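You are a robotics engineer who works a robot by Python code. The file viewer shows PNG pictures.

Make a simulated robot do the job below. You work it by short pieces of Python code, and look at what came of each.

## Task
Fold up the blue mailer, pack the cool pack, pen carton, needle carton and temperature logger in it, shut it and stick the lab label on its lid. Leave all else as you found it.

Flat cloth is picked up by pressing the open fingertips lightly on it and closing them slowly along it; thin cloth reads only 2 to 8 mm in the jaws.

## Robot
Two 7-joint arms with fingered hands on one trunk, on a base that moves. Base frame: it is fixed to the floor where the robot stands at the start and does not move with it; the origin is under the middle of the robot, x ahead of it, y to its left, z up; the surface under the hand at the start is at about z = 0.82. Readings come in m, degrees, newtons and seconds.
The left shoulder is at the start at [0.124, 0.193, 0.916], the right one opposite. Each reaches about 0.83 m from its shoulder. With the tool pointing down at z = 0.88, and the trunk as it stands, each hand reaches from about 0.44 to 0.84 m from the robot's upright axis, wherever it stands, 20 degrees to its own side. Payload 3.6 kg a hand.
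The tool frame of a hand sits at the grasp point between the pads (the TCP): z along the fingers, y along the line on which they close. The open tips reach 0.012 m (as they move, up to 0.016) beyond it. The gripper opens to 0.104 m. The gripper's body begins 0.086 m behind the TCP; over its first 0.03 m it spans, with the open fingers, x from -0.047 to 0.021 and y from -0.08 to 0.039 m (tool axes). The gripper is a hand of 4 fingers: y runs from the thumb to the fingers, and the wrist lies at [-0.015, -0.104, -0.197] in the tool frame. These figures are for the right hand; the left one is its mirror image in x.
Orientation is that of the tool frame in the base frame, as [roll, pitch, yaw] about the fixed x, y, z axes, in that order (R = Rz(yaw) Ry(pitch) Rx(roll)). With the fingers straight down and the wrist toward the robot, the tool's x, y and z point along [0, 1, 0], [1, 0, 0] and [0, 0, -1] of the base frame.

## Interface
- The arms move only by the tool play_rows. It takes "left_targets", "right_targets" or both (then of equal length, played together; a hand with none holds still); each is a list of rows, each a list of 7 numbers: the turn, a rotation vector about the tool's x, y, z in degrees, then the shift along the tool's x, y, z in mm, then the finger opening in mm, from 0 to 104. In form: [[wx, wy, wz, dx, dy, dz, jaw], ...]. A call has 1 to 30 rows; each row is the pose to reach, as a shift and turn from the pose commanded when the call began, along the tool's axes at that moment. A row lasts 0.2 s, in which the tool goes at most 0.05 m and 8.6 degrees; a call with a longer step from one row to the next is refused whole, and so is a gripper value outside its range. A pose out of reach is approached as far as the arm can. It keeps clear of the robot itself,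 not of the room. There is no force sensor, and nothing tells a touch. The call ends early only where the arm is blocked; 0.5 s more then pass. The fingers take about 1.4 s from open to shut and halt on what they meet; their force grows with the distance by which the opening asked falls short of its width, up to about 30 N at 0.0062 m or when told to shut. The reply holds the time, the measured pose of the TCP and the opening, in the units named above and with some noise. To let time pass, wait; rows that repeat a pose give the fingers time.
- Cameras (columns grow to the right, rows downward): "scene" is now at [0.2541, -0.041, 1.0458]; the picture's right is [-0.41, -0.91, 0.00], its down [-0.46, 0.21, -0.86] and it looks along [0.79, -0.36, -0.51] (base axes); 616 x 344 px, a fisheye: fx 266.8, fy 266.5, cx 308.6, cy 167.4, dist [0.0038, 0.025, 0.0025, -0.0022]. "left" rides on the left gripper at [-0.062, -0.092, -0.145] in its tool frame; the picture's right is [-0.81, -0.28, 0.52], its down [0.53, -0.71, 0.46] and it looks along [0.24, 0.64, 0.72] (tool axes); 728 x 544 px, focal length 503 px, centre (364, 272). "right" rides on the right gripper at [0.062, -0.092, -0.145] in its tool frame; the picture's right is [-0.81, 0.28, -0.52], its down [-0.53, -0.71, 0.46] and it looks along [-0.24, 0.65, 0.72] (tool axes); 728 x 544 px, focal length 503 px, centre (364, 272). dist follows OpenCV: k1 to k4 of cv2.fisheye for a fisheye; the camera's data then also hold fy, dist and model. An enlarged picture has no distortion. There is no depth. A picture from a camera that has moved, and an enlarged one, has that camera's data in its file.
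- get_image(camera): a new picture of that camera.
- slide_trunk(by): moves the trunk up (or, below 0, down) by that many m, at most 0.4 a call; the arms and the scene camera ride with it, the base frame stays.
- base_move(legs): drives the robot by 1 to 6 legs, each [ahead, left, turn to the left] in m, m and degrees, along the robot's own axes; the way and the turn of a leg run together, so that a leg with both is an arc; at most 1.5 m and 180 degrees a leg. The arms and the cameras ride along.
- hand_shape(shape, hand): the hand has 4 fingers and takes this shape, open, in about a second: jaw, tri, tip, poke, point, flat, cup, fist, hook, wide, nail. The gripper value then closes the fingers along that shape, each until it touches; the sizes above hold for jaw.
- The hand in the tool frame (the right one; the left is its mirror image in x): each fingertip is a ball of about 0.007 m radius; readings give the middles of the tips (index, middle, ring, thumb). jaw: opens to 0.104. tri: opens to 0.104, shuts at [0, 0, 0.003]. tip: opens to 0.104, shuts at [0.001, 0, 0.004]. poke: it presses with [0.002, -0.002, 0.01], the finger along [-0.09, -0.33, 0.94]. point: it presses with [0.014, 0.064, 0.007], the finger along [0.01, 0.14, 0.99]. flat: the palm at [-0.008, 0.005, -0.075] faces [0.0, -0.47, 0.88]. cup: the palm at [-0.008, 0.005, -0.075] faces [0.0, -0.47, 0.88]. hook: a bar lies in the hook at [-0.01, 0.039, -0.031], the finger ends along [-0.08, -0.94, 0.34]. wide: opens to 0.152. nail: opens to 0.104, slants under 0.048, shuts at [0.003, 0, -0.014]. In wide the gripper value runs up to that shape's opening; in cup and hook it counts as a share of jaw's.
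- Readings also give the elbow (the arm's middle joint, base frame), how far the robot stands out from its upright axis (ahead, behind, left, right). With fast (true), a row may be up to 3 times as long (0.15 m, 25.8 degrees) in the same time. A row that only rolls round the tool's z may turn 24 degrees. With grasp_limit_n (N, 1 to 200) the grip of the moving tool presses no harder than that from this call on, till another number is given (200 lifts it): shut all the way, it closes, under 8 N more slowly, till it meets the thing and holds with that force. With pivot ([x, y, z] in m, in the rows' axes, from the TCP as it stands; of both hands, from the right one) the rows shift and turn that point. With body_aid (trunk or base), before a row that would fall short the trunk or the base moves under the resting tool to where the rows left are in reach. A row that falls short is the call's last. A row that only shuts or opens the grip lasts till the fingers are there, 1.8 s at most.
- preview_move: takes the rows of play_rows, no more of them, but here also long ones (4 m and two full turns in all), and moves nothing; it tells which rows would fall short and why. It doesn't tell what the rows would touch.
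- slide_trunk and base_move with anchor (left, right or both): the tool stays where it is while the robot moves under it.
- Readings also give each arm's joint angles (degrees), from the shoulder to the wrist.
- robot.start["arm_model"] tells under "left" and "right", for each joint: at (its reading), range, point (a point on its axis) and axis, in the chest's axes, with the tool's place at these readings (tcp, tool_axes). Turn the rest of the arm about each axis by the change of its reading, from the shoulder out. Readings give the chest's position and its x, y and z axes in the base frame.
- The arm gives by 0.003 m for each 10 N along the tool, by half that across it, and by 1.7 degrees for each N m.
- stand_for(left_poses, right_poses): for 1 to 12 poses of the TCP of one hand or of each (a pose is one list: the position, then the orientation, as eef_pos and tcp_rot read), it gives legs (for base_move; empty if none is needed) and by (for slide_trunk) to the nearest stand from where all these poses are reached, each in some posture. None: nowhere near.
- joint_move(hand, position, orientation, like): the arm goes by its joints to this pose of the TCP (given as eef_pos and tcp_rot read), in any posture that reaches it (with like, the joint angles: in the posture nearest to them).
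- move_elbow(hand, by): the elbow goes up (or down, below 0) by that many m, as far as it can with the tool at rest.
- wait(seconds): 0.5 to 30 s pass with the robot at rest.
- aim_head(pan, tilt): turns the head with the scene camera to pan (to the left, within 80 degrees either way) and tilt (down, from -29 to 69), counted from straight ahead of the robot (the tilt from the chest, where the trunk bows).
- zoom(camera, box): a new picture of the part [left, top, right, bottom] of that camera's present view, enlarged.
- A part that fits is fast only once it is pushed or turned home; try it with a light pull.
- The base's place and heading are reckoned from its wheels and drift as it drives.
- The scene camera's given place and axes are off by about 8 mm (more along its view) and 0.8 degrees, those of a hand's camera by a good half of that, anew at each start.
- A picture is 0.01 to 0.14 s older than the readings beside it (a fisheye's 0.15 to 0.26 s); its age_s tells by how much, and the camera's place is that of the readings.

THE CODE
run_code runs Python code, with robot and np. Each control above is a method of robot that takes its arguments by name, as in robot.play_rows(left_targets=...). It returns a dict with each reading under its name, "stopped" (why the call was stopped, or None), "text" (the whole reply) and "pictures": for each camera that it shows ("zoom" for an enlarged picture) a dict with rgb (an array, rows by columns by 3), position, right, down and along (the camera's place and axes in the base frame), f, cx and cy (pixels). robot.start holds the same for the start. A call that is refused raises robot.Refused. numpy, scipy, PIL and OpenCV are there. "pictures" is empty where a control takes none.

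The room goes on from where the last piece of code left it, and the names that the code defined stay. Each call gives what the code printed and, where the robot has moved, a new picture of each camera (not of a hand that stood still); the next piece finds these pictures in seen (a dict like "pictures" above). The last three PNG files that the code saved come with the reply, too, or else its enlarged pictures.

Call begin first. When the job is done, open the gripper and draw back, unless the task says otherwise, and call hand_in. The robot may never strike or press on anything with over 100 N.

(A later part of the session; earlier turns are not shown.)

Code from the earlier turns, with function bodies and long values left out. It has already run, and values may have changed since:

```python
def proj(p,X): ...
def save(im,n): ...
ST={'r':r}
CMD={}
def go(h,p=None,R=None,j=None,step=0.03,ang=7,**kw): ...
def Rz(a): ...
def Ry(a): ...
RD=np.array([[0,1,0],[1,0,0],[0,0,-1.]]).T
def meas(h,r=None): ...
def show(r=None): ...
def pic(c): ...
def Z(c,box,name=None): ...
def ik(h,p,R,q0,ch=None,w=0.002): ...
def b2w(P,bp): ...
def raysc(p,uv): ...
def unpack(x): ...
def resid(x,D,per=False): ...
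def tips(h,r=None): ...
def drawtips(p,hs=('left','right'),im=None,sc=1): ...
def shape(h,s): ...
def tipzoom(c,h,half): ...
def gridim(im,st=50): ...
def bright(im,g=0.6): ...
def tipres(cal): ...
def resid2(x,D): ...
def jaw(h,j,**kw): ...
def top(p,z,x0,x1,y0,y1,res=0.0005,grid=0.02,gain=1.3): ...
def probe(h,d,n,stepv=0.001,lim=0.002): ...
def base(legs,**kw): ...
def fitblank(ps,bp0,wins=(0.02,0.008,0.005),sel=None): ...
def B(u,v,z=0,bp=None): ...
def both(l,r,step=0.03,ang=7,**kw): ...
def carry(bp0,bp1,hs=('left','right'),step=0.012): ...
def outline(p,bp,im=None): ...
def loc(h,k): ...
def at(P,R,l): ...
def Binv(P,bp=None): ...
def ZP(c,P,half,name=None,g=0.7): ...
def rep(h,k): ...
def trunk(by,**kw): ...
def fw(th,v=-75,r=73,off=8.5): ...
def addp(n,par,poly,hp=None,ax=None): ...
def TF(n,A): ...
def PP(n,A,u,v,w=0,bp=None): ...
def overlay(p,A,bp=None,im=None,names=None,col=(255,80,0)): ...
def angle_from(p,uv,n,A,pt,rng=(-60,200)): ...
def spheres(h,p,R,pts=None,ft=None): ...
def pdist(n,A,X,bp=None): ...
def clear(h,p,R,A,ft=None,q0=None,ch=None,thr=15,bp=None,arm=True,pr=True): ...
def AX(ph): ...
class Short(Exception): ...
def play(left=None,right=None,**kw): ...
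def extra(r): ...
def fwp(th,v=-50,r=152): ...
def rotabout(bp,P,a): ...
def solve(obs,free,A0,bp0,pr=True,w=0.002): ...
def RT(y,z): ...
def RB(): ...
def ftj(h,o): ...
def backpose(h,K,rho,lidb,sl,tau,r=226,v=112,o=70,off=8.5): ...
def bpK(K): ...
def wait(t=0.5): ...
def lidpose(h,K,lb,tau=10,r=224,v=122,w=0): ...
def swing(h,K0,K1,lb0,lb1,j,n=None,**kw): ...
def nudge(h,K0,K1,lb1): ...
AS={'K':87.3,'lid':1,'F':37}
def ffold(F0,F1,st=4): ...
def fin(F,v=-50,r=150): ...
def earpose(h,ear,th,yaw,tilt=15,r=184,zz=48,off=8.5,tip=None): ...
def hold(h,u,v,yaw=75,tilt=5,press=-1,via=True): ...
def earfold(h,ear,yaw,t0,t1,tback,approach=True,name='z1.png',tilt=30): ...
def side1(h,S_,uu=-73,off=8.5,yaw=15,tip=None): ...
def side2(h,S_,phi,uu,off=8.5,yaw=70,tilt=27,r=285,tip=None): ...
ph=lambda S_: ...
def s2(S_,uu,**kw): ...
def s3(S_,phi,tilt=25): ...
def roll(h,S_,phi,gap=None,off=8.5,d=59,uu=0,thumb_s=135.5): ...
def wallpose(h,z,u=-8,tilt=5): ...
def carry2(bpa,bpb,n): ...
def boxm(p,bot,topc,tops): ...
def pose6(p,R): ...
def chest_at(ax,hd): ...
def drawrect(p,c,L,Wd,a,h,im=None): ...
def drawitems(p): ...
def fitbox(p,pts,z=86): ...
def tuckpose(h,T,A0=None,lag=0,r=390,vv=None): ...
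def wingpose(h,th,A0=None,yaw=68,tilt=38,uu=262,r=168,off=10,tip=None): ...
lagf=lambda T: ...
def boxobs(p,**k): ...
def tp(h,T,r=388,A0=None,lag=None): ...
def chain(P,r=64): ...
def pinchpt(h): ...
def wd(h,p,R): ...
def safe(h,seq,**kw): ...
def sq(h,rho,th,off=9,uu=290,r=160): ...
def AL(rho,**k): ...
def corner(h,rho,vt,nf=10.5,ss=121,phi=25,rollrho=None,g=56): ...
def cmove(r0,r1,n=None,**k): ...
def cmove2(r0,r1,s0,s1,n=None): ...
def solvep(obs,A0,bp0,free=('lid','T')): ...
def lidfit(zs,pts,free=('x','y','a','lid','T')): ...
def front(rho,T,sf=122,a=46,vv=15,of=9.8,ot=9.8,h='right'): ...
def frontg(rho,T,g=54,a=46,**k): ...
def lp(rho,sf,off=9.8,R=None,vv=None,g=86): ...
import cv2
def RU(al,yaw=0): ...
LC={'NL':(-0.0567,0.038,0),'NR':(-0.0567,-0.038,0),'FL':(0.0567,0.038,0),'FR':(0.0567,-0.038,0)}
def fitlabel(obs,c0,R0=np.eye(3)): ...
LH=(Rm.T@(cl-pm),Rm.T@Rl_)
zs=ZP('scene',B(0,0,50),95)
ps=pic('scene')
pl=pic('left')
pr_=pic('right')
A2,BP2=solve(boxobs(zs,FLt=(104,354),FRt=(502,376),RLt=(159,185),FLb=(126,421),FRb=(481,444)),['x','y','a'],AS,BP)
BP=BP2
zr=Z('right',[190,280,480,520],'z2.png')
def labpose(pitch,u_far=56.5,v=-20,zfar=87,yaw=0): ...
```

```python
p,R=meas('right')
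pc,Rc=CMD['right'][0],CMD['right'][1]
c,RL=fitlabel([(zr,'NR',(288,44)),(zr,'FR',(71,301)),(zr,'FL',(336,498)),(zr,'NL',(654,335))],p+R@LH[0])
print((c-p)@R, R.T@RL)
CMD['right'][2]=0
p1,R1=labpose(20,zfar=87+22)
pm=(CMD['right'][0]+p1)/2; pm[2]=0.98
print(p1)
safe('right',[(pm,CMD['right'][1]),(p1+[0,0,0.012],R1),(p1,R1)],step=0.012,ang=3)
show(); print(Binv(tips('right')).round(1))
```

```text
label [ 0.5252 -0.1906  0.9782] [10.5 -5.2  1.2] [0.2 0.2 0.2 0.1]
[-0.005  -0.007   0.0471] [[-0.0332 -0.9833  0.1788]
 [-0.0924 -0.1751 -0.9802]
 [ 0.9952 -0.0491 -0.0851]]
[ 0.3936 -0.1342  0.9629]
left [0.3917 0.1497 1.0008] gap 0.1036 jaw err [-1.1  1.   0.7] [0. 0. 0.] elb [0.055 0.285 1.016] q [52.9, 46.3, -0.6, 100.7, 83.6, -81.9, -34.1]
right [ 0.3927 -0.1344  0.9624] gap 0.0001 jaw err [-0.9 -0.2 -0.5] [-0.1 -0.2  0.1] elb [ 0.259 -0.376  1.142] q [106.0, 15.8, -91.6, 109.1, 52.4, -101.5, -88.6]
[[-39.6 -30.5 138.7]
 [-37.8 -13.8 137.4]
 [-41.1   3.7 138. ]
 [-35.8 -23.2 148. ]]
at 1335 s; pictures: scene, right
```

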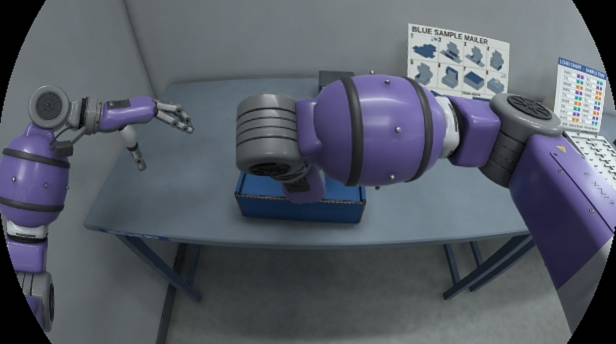

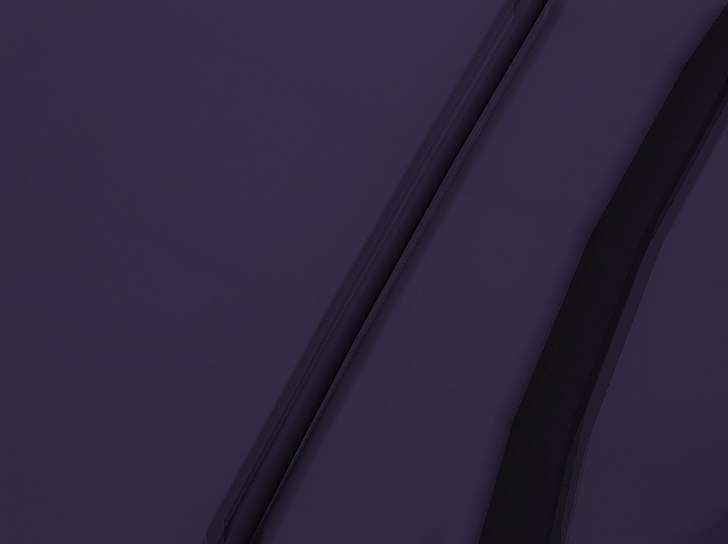

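```python
pl=pic('left')
def drawlab(p,im,c,RL,col=(0,255,0)):
    pts=np.array([c+RL@np.array(LC[n]) for n in ('NL','FL','FR','NR','NL')]); uv=proj(p,pts)
    for a,b in zip(uv[:-1],uv[1:]): cv2.line(im,tuple((a*16).astype(int)),tuple((b*16).astype(int)),col,1,cv2.LINE_AA,4)
    return im
zl=Z('left',[380,0,728,330])
p,R=meas('right')
im=overlay(zl,AS,names=['lid']); drawlab(zl,im,p+R@LH[0],R@LH[1]); drawlab(zl,im,B(0,-20,86),Rz(BP[3]),(255,255,0))
save(im,'z1.png'); save(bright(zl['rgb'],0.75),'z2.png'); save(pl['rgb'],'z3.png')
```

```text
at 1335 s; pictures: z1.png, z2.png, z3.png
```

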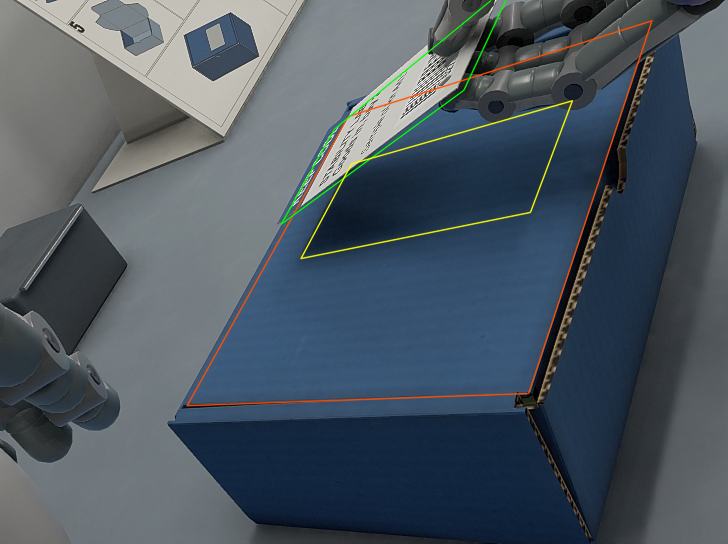

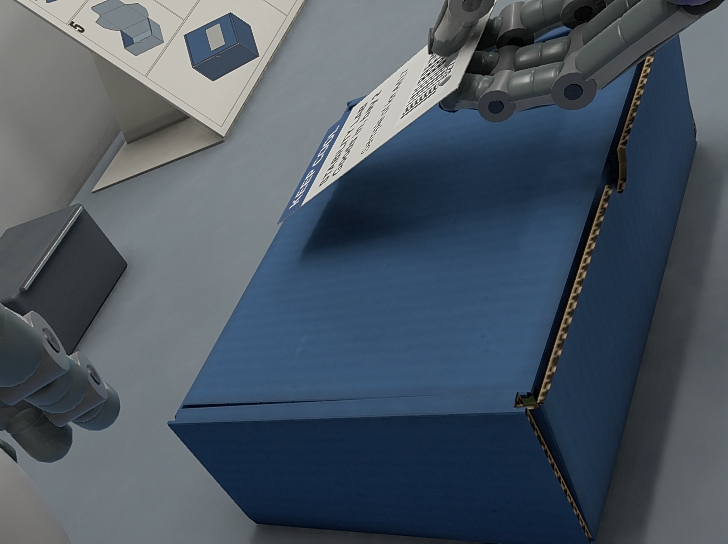

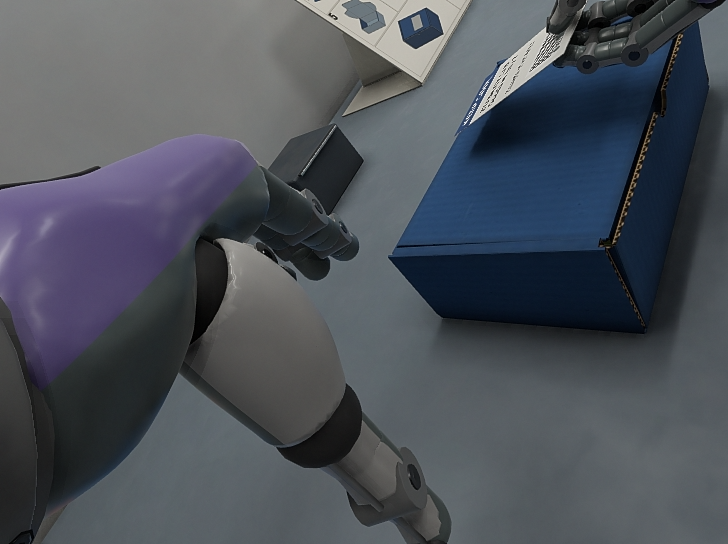

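```python
RLf=Rz(BP[3]-90)@RD
pa=B(50,90,165)
clear('left',pa,RLf,AS,ftj('left',40),thr=40)
print(wd('left',pa,RLf), wd('left',B(50,-20,95),RLf))
clear('left',B(50,-20,95),RLf,AS,ftj('left',40),thr=20)
jaw('left',40)
safe('left',[(pa,RLf)],step=0.02,ang=5)
p1,R1=labpose(19,zfar=86+6)
safe('right',[(p1,R1)],step=0.006,ang=2)
show(); print(Binv(tips('right')).round(1))
zl=ZP('left',B(0,-20,100),170)
p,R=meas('right')
im=overlay(zl,AS,names=['lid']); drawlab(zl,im,p+R@LH[0],R@LH[1]); drawlab(zl,im,B(0,-20,86),Rz(BP[3]),(255,255,0))
save(im,'z1.png'); save(bright(zl['rgb'],0.75),'z2.png')
```

```text
('q', [94, 12, -30, 49, 71, -101, -71], 'e 0 0.0', 'elb', [0.23, 0.12, 1.11]) {}
0.57 0.577
('q', [89, 1, -34, 45, 66, -89, -69], 'e 0 0.0', 'elb', [0.23, 0.06, 1.08]) {'f1/K': 13, 'f2/K': 3, 'f0/lid': -1, 'f1/lid': -2, 'f2/lid': 2, 'th/lid': 0}
left [ 0.4883 -0.0262  0.9831] gap 0.0395 jaw err [-0.2 -1.  -0.4] [-0.3 -0.2  0.1] elb [0.233 0.127 1.108] q [94.8, 14.2, -34.7, 49.2, 76.5, -98.3, -70.4]
right [ 0.3923 -0.1358  0.9445] gap 0.0001 jaw err [-0.7 -1.6  0.3] [0.  0.3 0.3] elb [ 0.254 -0.373  1.134] q [104.2, 15.6, -93.4, 108.6, 49.8, -100.1, -87.7]
[[-39.8 -31.9 120.8]
 [-38.2 -15.2 119.6]
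 [-42.    2.2 120.4]
 [-35.2 -24.9 129.7]]
at 1341 s; pictures: scene, right, left, z1.png, z2.png
```

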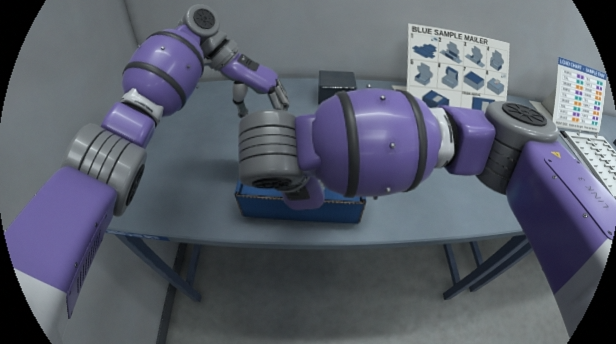

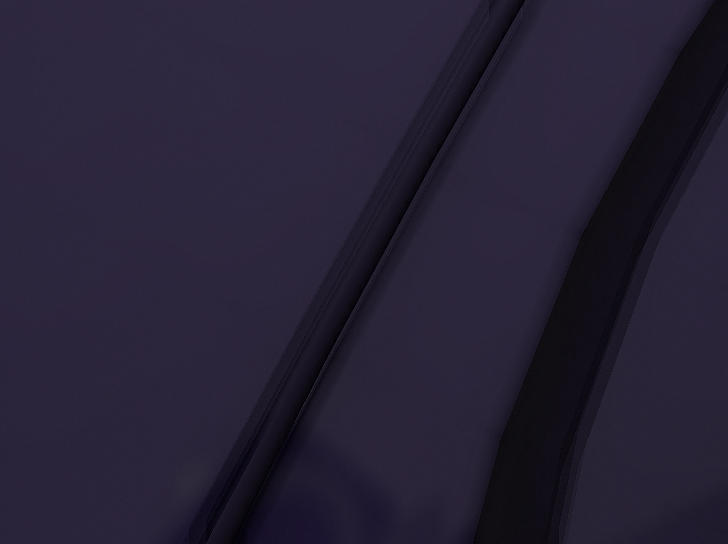

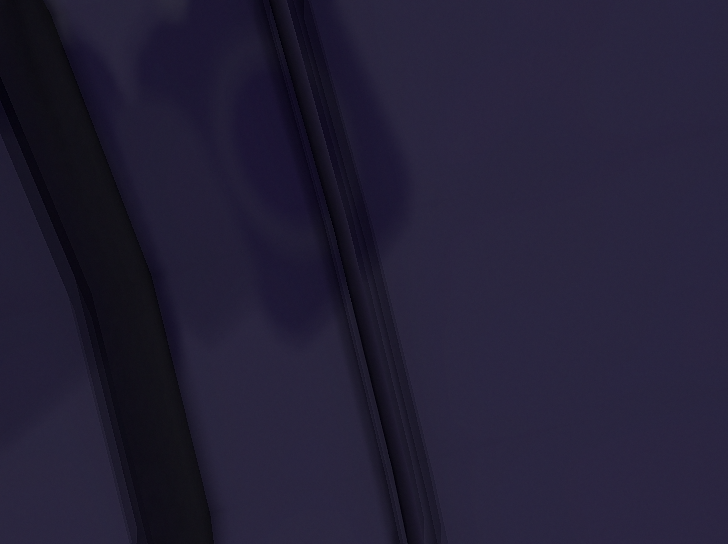

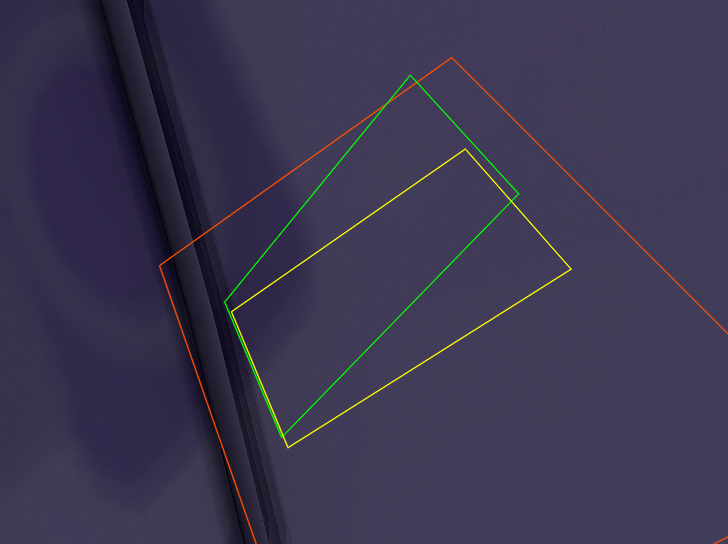

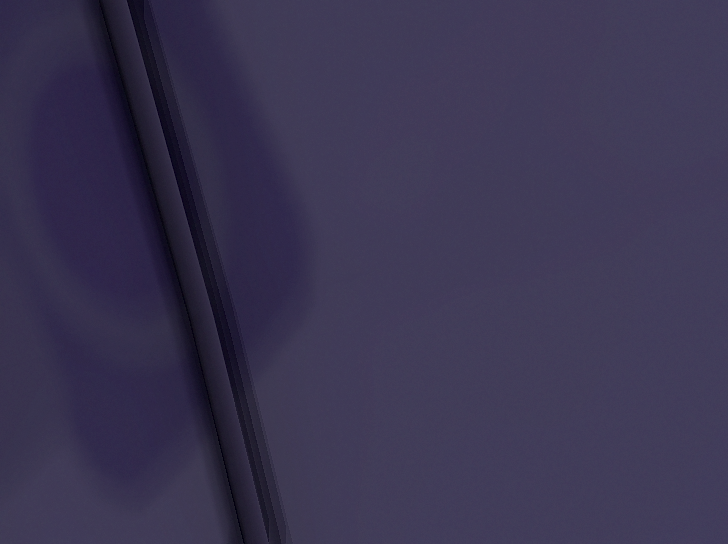

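```python
q0=ST['r']['left_joint angles']
for yaw in (-20,-35,-50,-65):
  for pit in (0,-15,-25):
    R=Rz(yaw)@Ry(pit)@RD
    out=[]
    for P in (B(40,60,150),B(48,-20,95)):
        q,e,a,pts=ik('left',P,R,q0,None)
        cam=P+R@np.array([-0.062,-0.092,-0.145]); 
        d=(B(0,-20,100)-cam)@R; 
        uv=np.array([364,272])+503*np.array([d@[-0.81,-0.28,0.52],d@[0.53,-0.71,0.46]])/(d@[0.24,0.64,0.72])
        out.append((q.round(0).astype(int).tolist()[3:],round(e*1000),uv.round(0).tolist(), round(float(np.linalg.norm(pts[5]-at(CMD['right'][0],CMD['right'][1],[-0.015,-0.104,-0.197]))),2) if False else round(float(np.linalg.norm(pts[5]-(CMD['right'][0]+CMD['right'][1]@[-0.015,-0.104,-0.197]))),2)))
    print(yaw,pit,out)
```

```text
-20 0 [([95, 24, -94, 8], 0, [641.0, 329.0], 0.16), ([86, 16, -85, 13], 0, [439.0, 474.0], 0.13)]
-20 -15 [([106, 15, -84, -2], 0, [662.0, 352.0], 0.13), ([98, 5, -73, 2], 0, [417.0, 457.0], 0.1)]
-20 -25 [([111, 13, -74, -13], 0, [675.0, 364.0], 0.12), ([102, 2, -61, -12], 0, [400.0, 438.0], 0.09)]
-35 0 [([91, 38, -91, -5], 0, [605.0, 282.0], 0.18), ([83, 29, -82, -2], 0, [466.0, 439.0], 0.15)]
-35 -15 [([101, 34, -81, -13], 0, [626.0, 308.0], 0.17), ([94, 23, -72, -11], 0, [448.0, 421.0], 0.12)]
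-35 -25 [([105, 34, -74, -22], 0, [640.0, 324.0], 0.17), ([98, 24, -63, -22], 0, [433.0, 405.0], 0.13)]
-50 0 [([84, 51, -88, -18], 0, [562.0, 250.0], 0.21), ([78, 43, -80, -16], 0, [483.0, 398.0], 0.17)]
-50 -15 [([93, 53, -79, -25], 0, [584.0, 280.0], 0.21), ([87, 43, -70, -24], 0, [469.0, 383.0], 0.16)]
-50 -25 [([96, 56, -73, -32], 0, [599.0, 300.0], 0.21), ([90, 47, -64, -33], 0, [458.0, 369.0], 0.17)]
-65 0 [([76, 63, -88, -34], 0, [517.0, 232.0], 0.24), ([70, 56, -80, -33], 0, [490.0, 357.0], 0.2)]
-65 -15 [([81, 69, -80, -40], 0, [540.0, 267.0], 0.24), ([76, 62, -71, -40], 0, [480.0, 345.0], 0.2)]
-65 -25 [([83, 74, -76, -47], 0, [556.0, 290.0], 0.25), ([78, 68, -66, -48], 0, [473.0, 335.0], 0.21)]
at 1341 s; pictures: none, as the robot has not moved
```

```python
RLf=Rz(-65)@Ry(-5)@RD
safe('left',[(B(45,50,150),RLf)],step=0.015,ang=5)
show()
def look(h='left',P=None,half=170):
    zl=ZP(h,B(0,-20,100) if P is None else P,half)
    p,R=meas('right')
    im=overlay(zl,AS,names=['lid']); drawlab(zl,im,p+R@LH[0],R@LH[1]); drawlab(zl,im,B(0,-20,86),Rz(BP[3]),(255,255,0))
    save(im,'z1.png'); save(bright(zl['rgb'],0.75),'z2.png'); return zl
zl=look()
```

```text
left [ 0.4809 -0.0666  0.9696] gap 0.0395 jaw err [-0.6 -1.7  1.1] [ 0.1 -0.2  0.1] elb [0.196 0.15  1.041] q [80.0, 18.4, -31.3, 77.6, 66.0, -83.3, -34.3]
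right [ 0.3923 -0.136   0.9448] gap 0.0001 jaw err [-0.7 -1.8  0.6] [0.  0.3 0.3] elb [ 0.254 -0.373  1.134] q [104.2, 15.7, -93.4, 108.7, 49.8, -100.0, -87.8]
at 1342 s; pictures: scene, left, z1.png, z2.png
```

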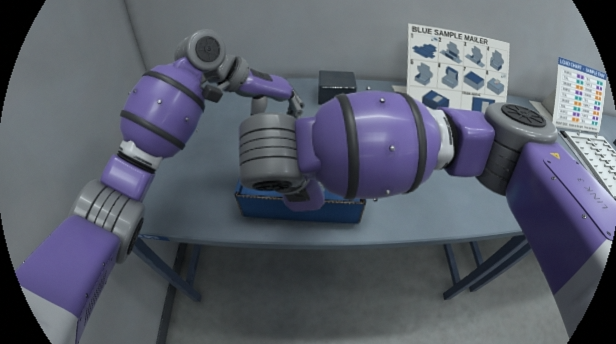

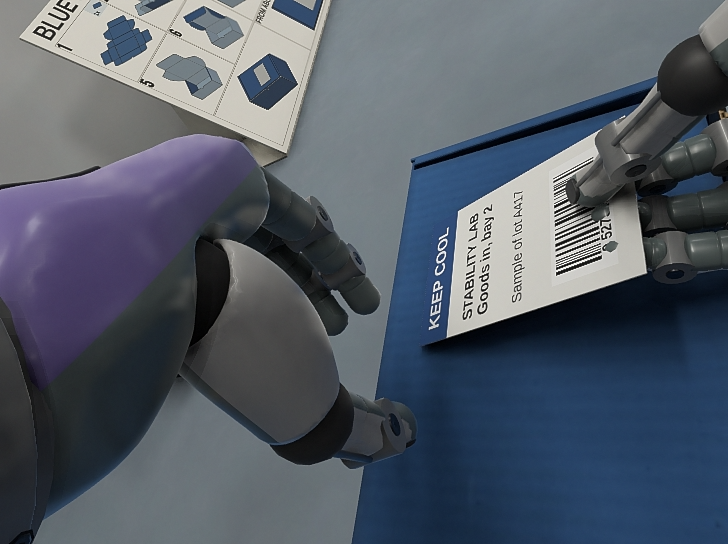

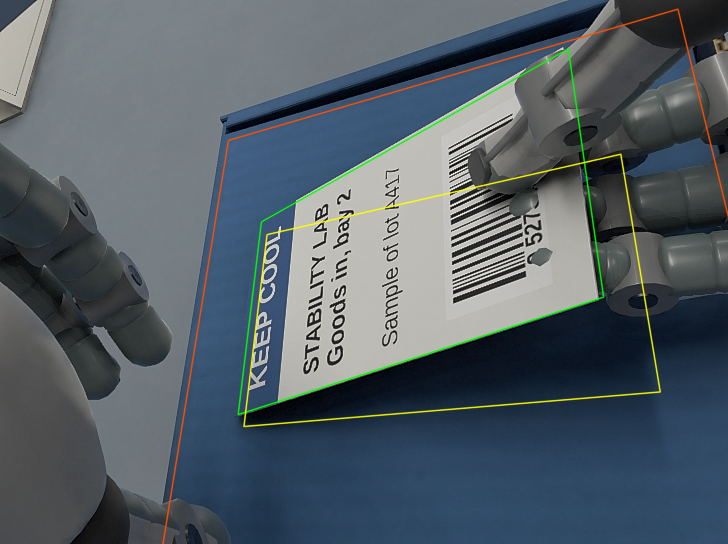

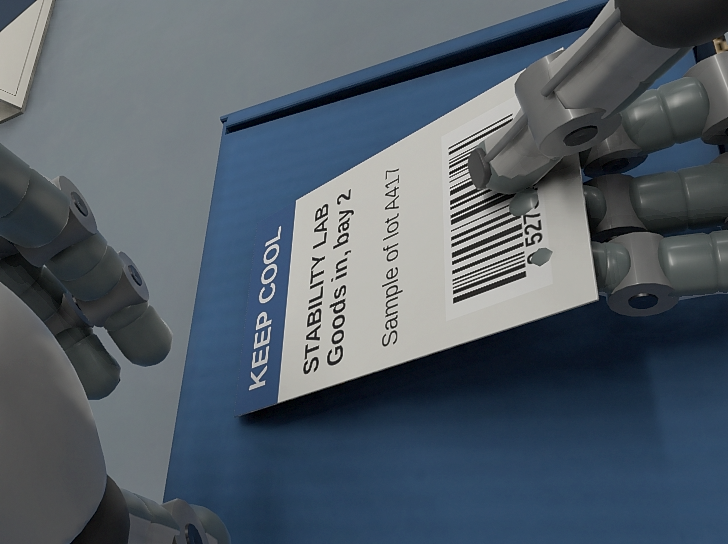

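```python
p1,R1=labpose(19,u_far=57.5,zfar=86+1)
go('right',p1,R1,step=0.002,ang=1)
show(); print(Binv(tips('right')).round(1))
zl=look()
z3=Z('left',[400,290,500,365],None); save(bright(z3['rgb'],0.55),'z3.png')
```

```text
left [ 0.4809 -0.0664  0.9693] gap 0.0395 jaw err [-0.5 -1.5  0.8] [ 0.1 -0.2 -0. ] elb [0.196 0.15  1.041] q [80.0, 18.4, -31.3, 77.5, 66.0, -83.3, -34.5]
right [ 0.3943 -0.1342  0.9399] gap 0.0001 jaw err [ 0.3 -0.   0.7] [0.  0.2 0.1] elb [ 0.258 -0.375  1.135] q [103.8, 15.6, -93.8, 108.0, 49.2, -99.4, -88.0]
[[-37.9 -30.3 116.2]
 [-36.2 -13.6 115. ]
 [-40.    3.9 115.8]
 [-33.3 -23.3 125.1]]
at 1343 s; pictures: scene, right, z1.png, z2.png, z3.png
```

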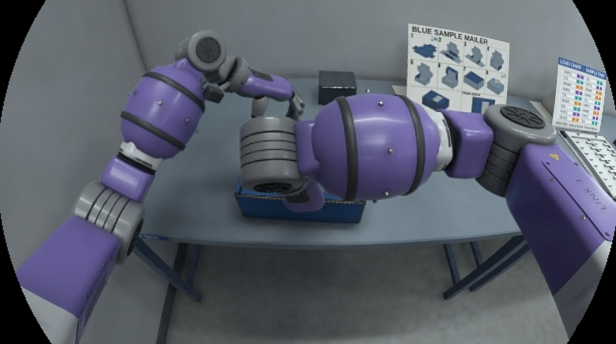

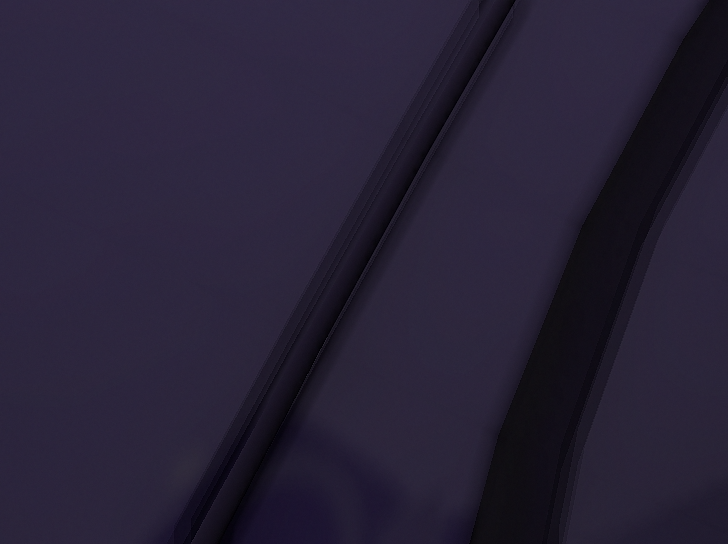

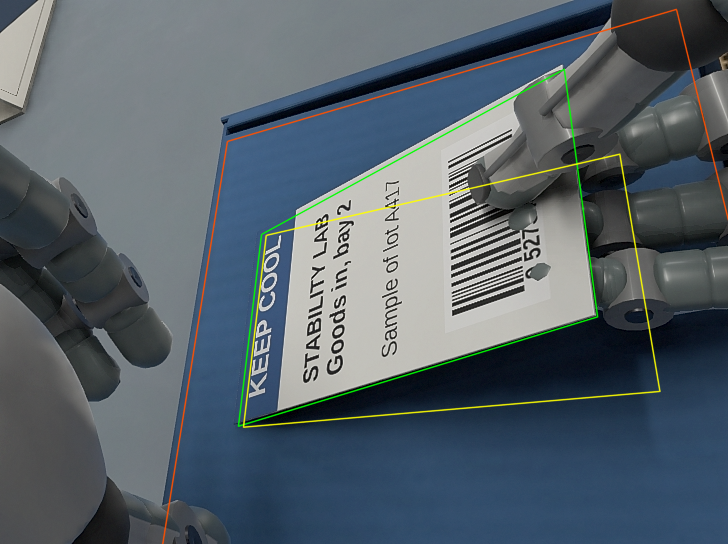

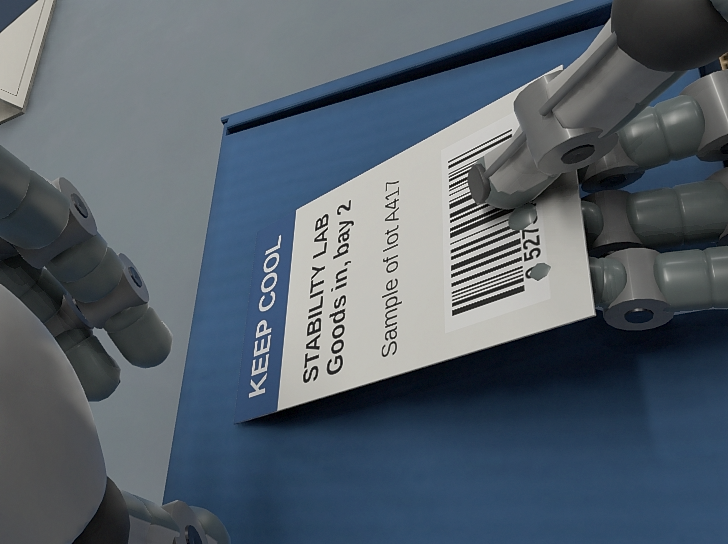

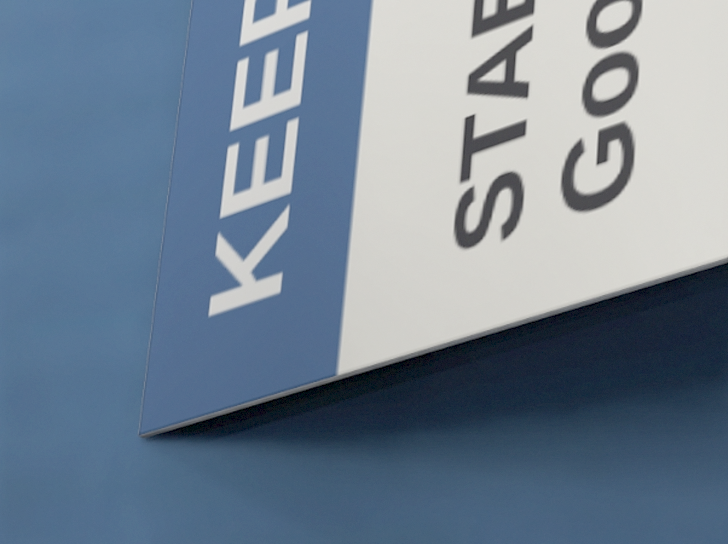

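```python
p,R,_=CMD['right']
play(right=[(p,R,3.2),(p,R,6.4),(p,R,9.6)])
show(); print(Binv(tips('right')).round(1))
zl=look()
```

```text
left [ 0.4809 -0.0664  0.9693] gap 0.0395 jaw err [-0.5 -1.5  0.8] [ 0.1 -0.2 -0. ] elb [0.196 0.15  1.041] q [80.0, 18.3, -31.3, 77.5, 66.0, -83.3, -34.5]
right [ 0.3943 -0.1342  0.9401] gap 0.0095 jaw err [ 0.3 -0.   0.9] [0.  0.4 0.2] elb [ 0.258 -0.375  1.135] q [103.8, 15.6, -93.8, 108.0, 49.3, -99.4, -88.0]
[[-38.9 -32.3 110.5]
 [-39.9 -14.7 107.7]
 [-44.6   1.7 105.6]
 [-30.6 -22.  130.2]]
at 1345 s; pictures: scene, right, z1.png, z2.png
```

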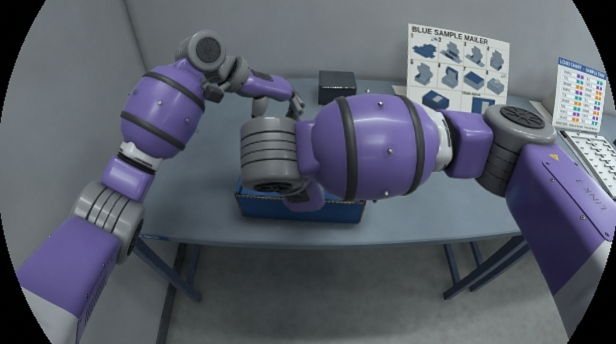

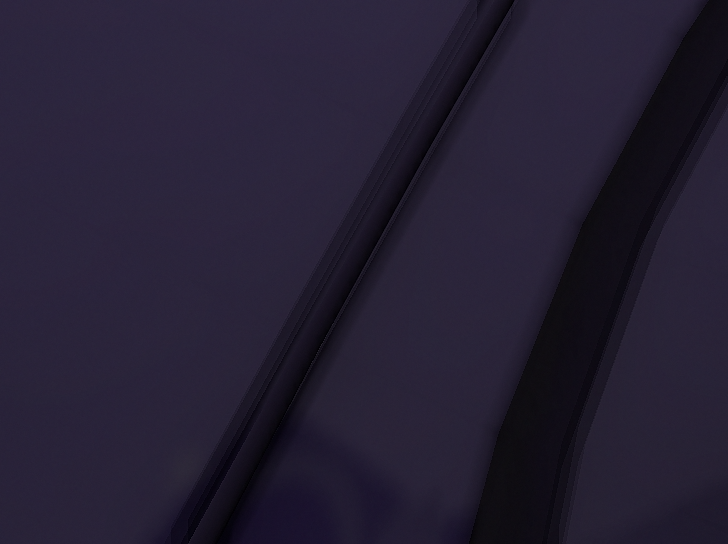

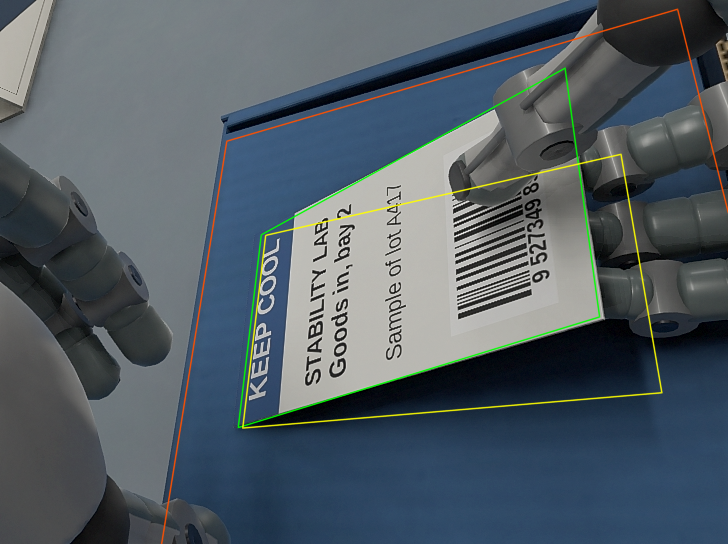

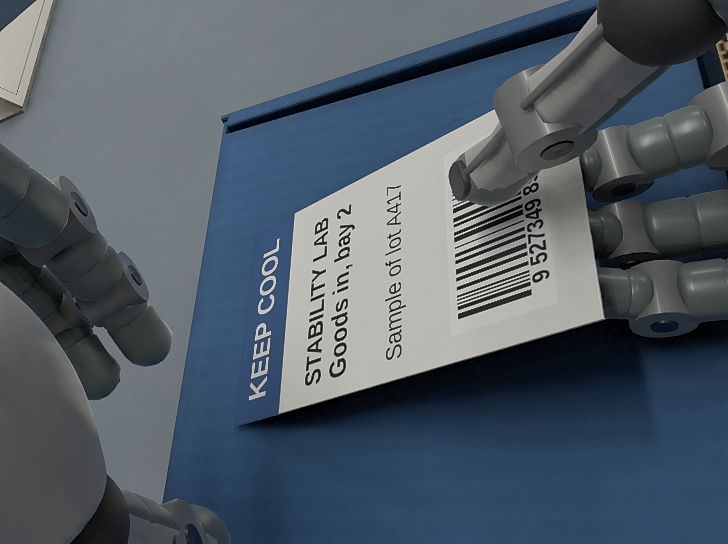

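```python
za=Z('left',[400,290,500,365],None); save(bright(za['rgb'],0.55),'z3.png')
p,R,_=CMD['right']
eu=Rz(BP[3])@np.array([1.,0,0])
go('right',p-eu*0.003,R,step=0.003)
show(); print(Binv(tips('right')).round(1))
zb=Z('left',[400,290,500,365],None); save(bright(zb['rgb'],0.55),'z2.png')
zl=ZP('left',B(0,-20,100),170,'z1.png',0.75)
```

```text
left [ 0.4808 -0.0664  0.9693] gap 0.0395 jaw err [-0.6 -1.5  0.8] [ 0.1 -0.2 -0. ] elb [0.196 0.15  1.041] q [80.0, 18.3, -31.3, 77.5, 66.0, -83.3, -34.5]
right [ 0.3903 -0.135   0.9392] gap 0.0089 jaw err [-0.7 -0.9 -0. ] [0.  0.4 0.2] elb [ 0.255 -0.374  1.129] q [103.7, 15.7, -93.8, 108.7, 49.2, -99.7, -87.5]
[[-42.9 -33.2 109.6]
 [-43.9 -15.6 106.8]
 [-48.6   0.8 104.7]
 [-34.6 -22.9 129.3]]
at 1346 s; pictures: scene, right, z3.png, z2.png, z1.png
```

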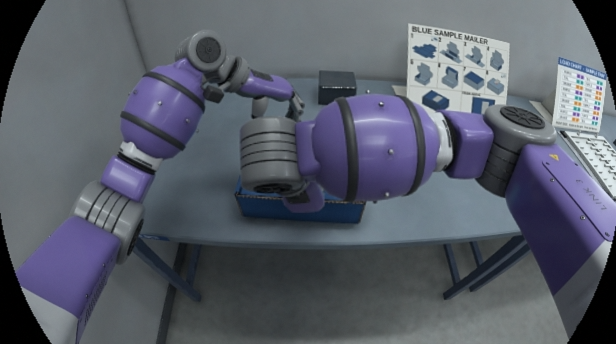

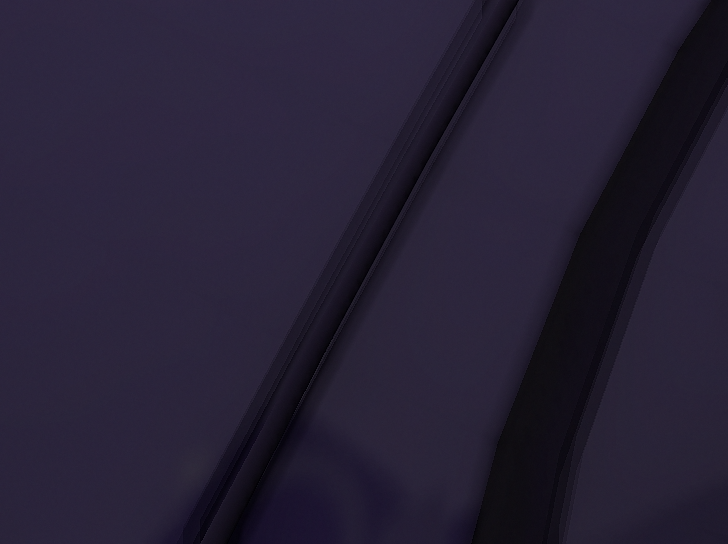

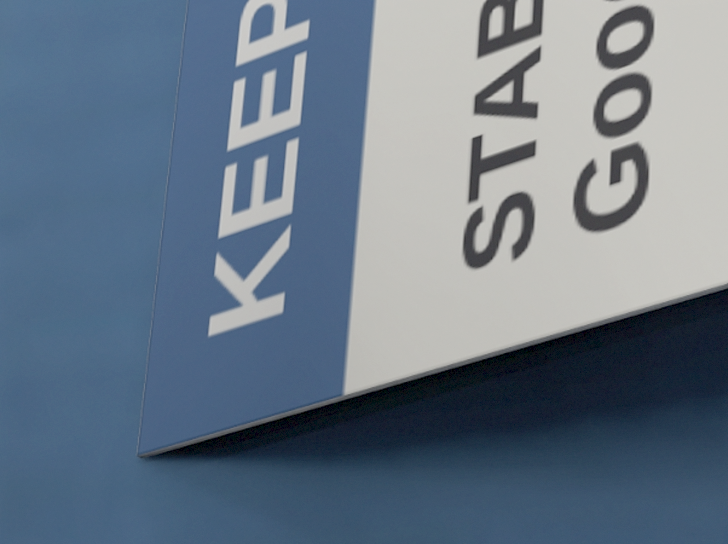

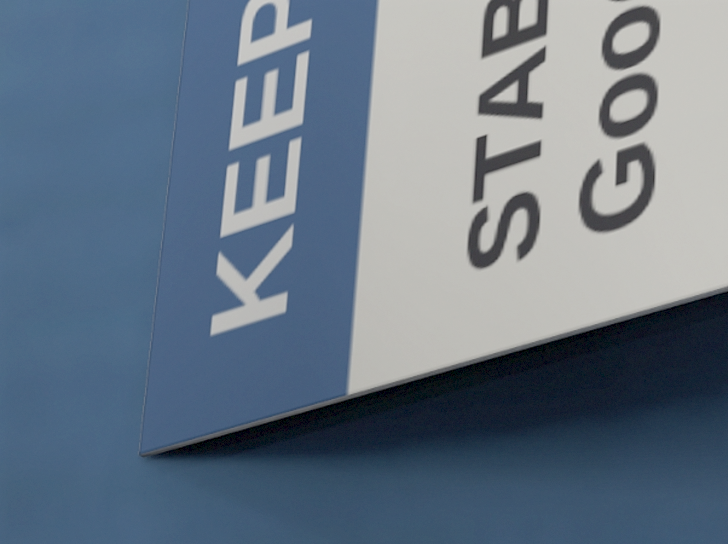

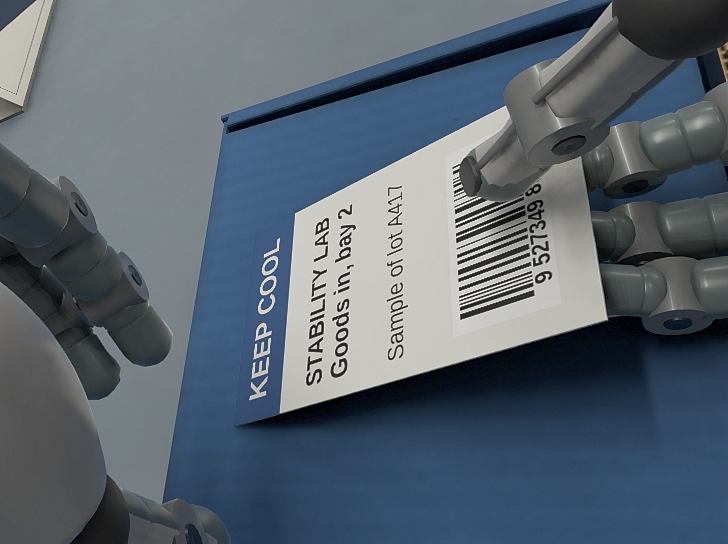

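```python
p,R,_=CMD['right']
go('right',p-eu*0.009,R,step=0.002)
show(); print(Binv(tips('right')).round(1))
zb=Z('left',[400,290,500,365],None); save(bright(zb['rgb'],0.55),'z2.png')
zl=ZP('left',B(0,-20,100),170,'z1.png',0.75)
```

```text
left [ 0.4809 -0.0664  0.9693] gap 0.0395 jaw err [-0.5 -1.5  0.8] [ 0.1 -0.2 -0. ] elb [0.196 0.15  1.041] q [80.0, 18.3, -31.3, 77.5, 66.0, -83.3, -34.5]
right [ 0.3823 -0.1339  0.9394] gap 0.0103 jaw err [ 0.3 -0.3  0.2] [0.  0.2 0.2] elb [ 0.253 -0.374  1.127] q [103.5, 15.4, -93.9, 110.1, 49.2, -100.9, -86.0]
[[-50.8 -32.6 109.8]
 [-51.9 -14.9 107. ]
 [-56.5   1.4 104.9]
 [-42.9 -21.8 132. ]]
at 1347 s; pictures: scene, right, z2.png, z1.png
```

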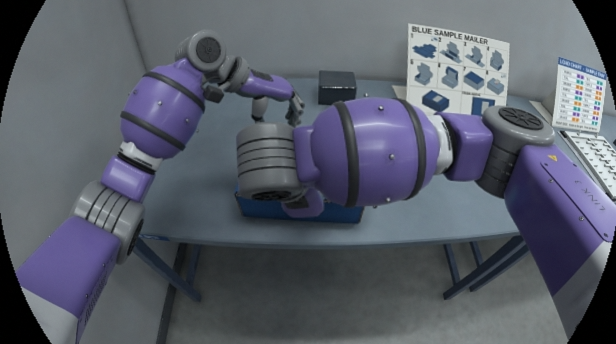

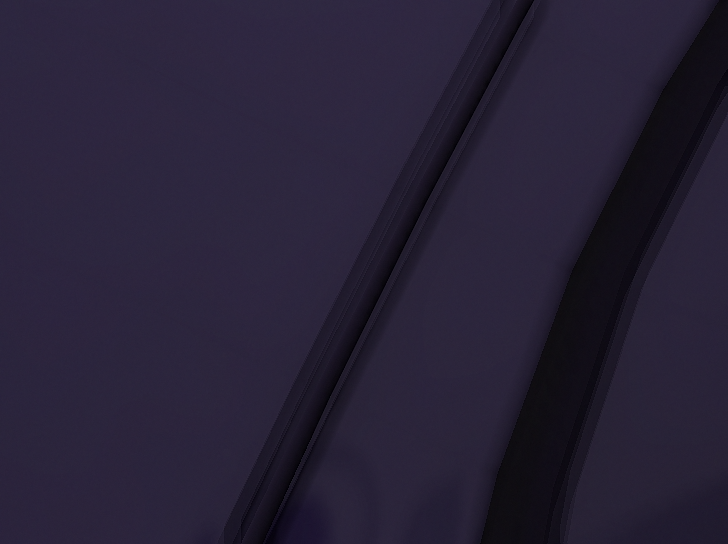

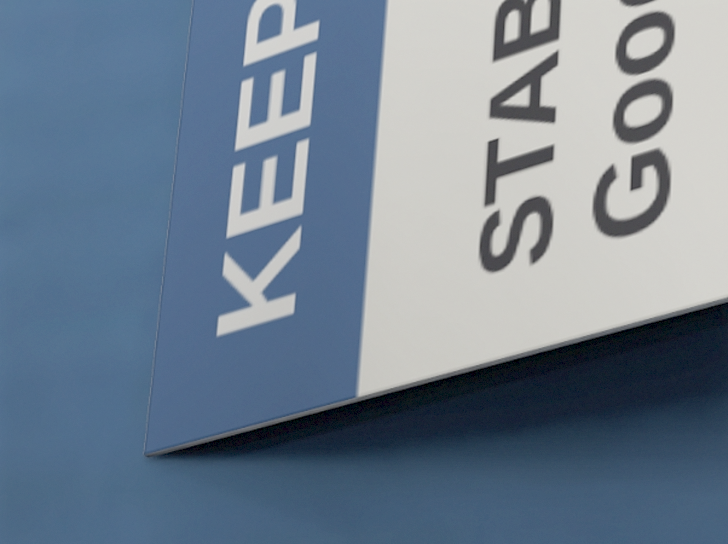

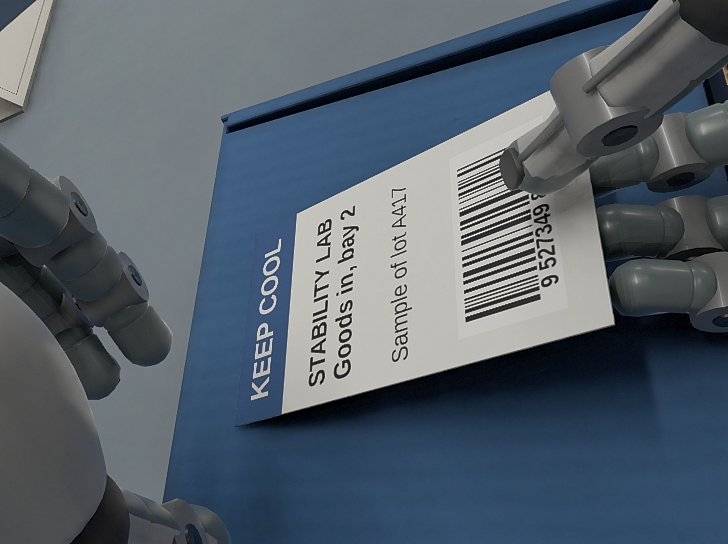

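```python
p,R,_=CMD['right']
go('right',p-eu*0.014,R,step=0.0015)
show(); print(Binv(tips('right')).round(1))
zl=ZP('left',B(0,-20,100),170)
im=overlay(zl,AS,names=['lid']); drawlab(zl,im,B(0,-20,86),Rz(BP[3]),(255,255,0))
save(im,'z1.png'); save(bright(zl['rgb'],0.75),'z2.png')
```

```text
left [ 0.4809 -0.0664  0.9693] gap 0.0395 jaw err [-0.5 -1.5  0.8] [ 0.1 -0.2 -0. ] elb [0.196 0.15  1.041] q [80.0, 18.3, -31.3, 77.5, 66.0, -83.3, -34.5]
right [ 0.3666 -0.1335  0.9386] gap 0.0103 jaw err [-1.5 -0.6 -0.6] [0.  0.3 0.3] elb [ 0.256 -0.372  1.129] q [103.0, 15.2, -94.1, 112.7, 49.1, -102.7, -83.8]
[[-66.6 -32.9 109. ]
 [-67.7 -15.3 106.2]
 [-72.3   1.  104.1]
 [-58.6 -22.1 131.1]]
at 1349 s; pictures: scene, right, z1.png, z2.png
```

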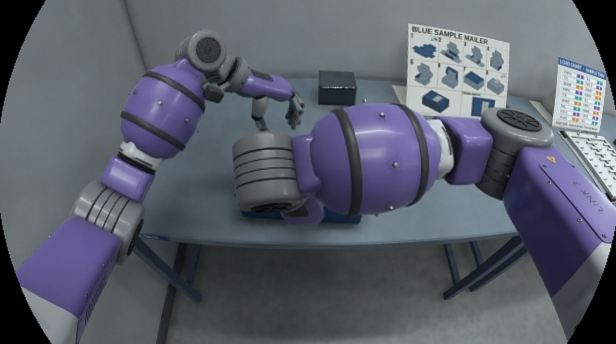

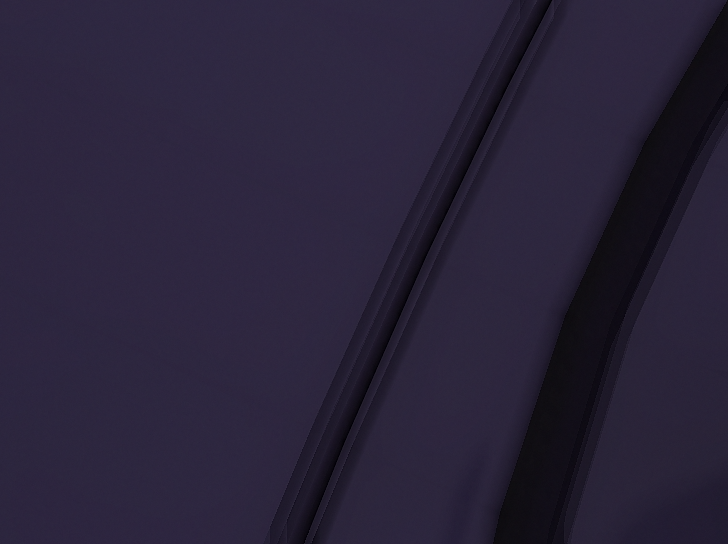

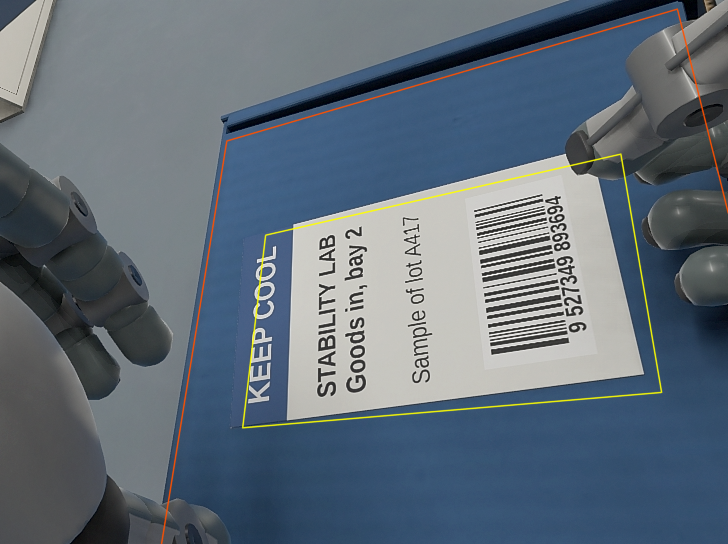

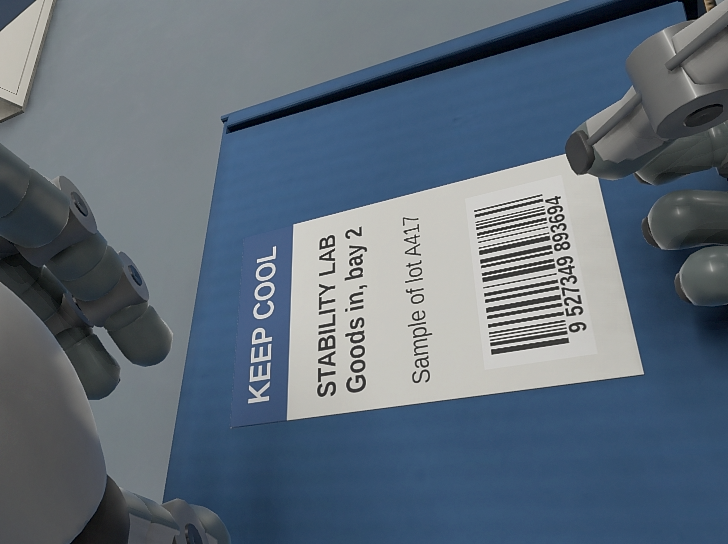

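```python
p,R,_=CMD['right']
seq=[(p+[0,0,0.05],R),(np.array([0.40,-0.25,1.01]),RU(10,0)),(np.array([0.42,-0.36,1.02]),RU(5,-5))]
for P,Rr in seq: clear('right',P,Rr,AS,ftj('right',10),thr=30); print(wd('right',P,Rr))
safe('right',seq,step=0.02,ang=5)
safe('left',[(B(30,90,190),RLf)],step=0.02,ang=5)
show()
zs=ZP('scene',B(0,0,70),80,'z1.png',0.75)
zl=ZP('left',B(0,-20,86),230,'z2.png',0.75)
```

```text
('q', [107, 15, -89, 115, 55, -107, -85], 'e 0 0.0', 'elb', [0.26, -0.37, 1.15]) {}
0.374
('q', [106, 46, -91, 134, 37, -89, -89], 'e 0 0.0', 'elb', [0.2, -0.52, 1.16]) {}
0.291
('q', [106, 65, -92, 134, 32, -78, -95], 'e 0 0.0', 'elb', [0.12, -0.59, 1.17]) {}
0.287
left [ 0.4664 -0.0248  1.0087] gap 0.0395 jaw err [-2.2 -0.6  0.2] [ 0.1 -0.3  0. ] elb [0.188 0.177 1.054] q [81.7, 23.4, -27.7, 82.5, 70.3, -89.3, -32.9]
right [ 0.4195 -0.36    1.0187] gap 0.0103 jaw err [-0.5 -0.  -1.3] [-0.4 -0.1  0.2] elb [ 0.124 -0.591  1.184] q [114.7, 64.3, -101.3, 134.6, 32.3, -75.8, -91.9]
at 1355 s; pictures: scene, right, left, z1.png, z2.png
```

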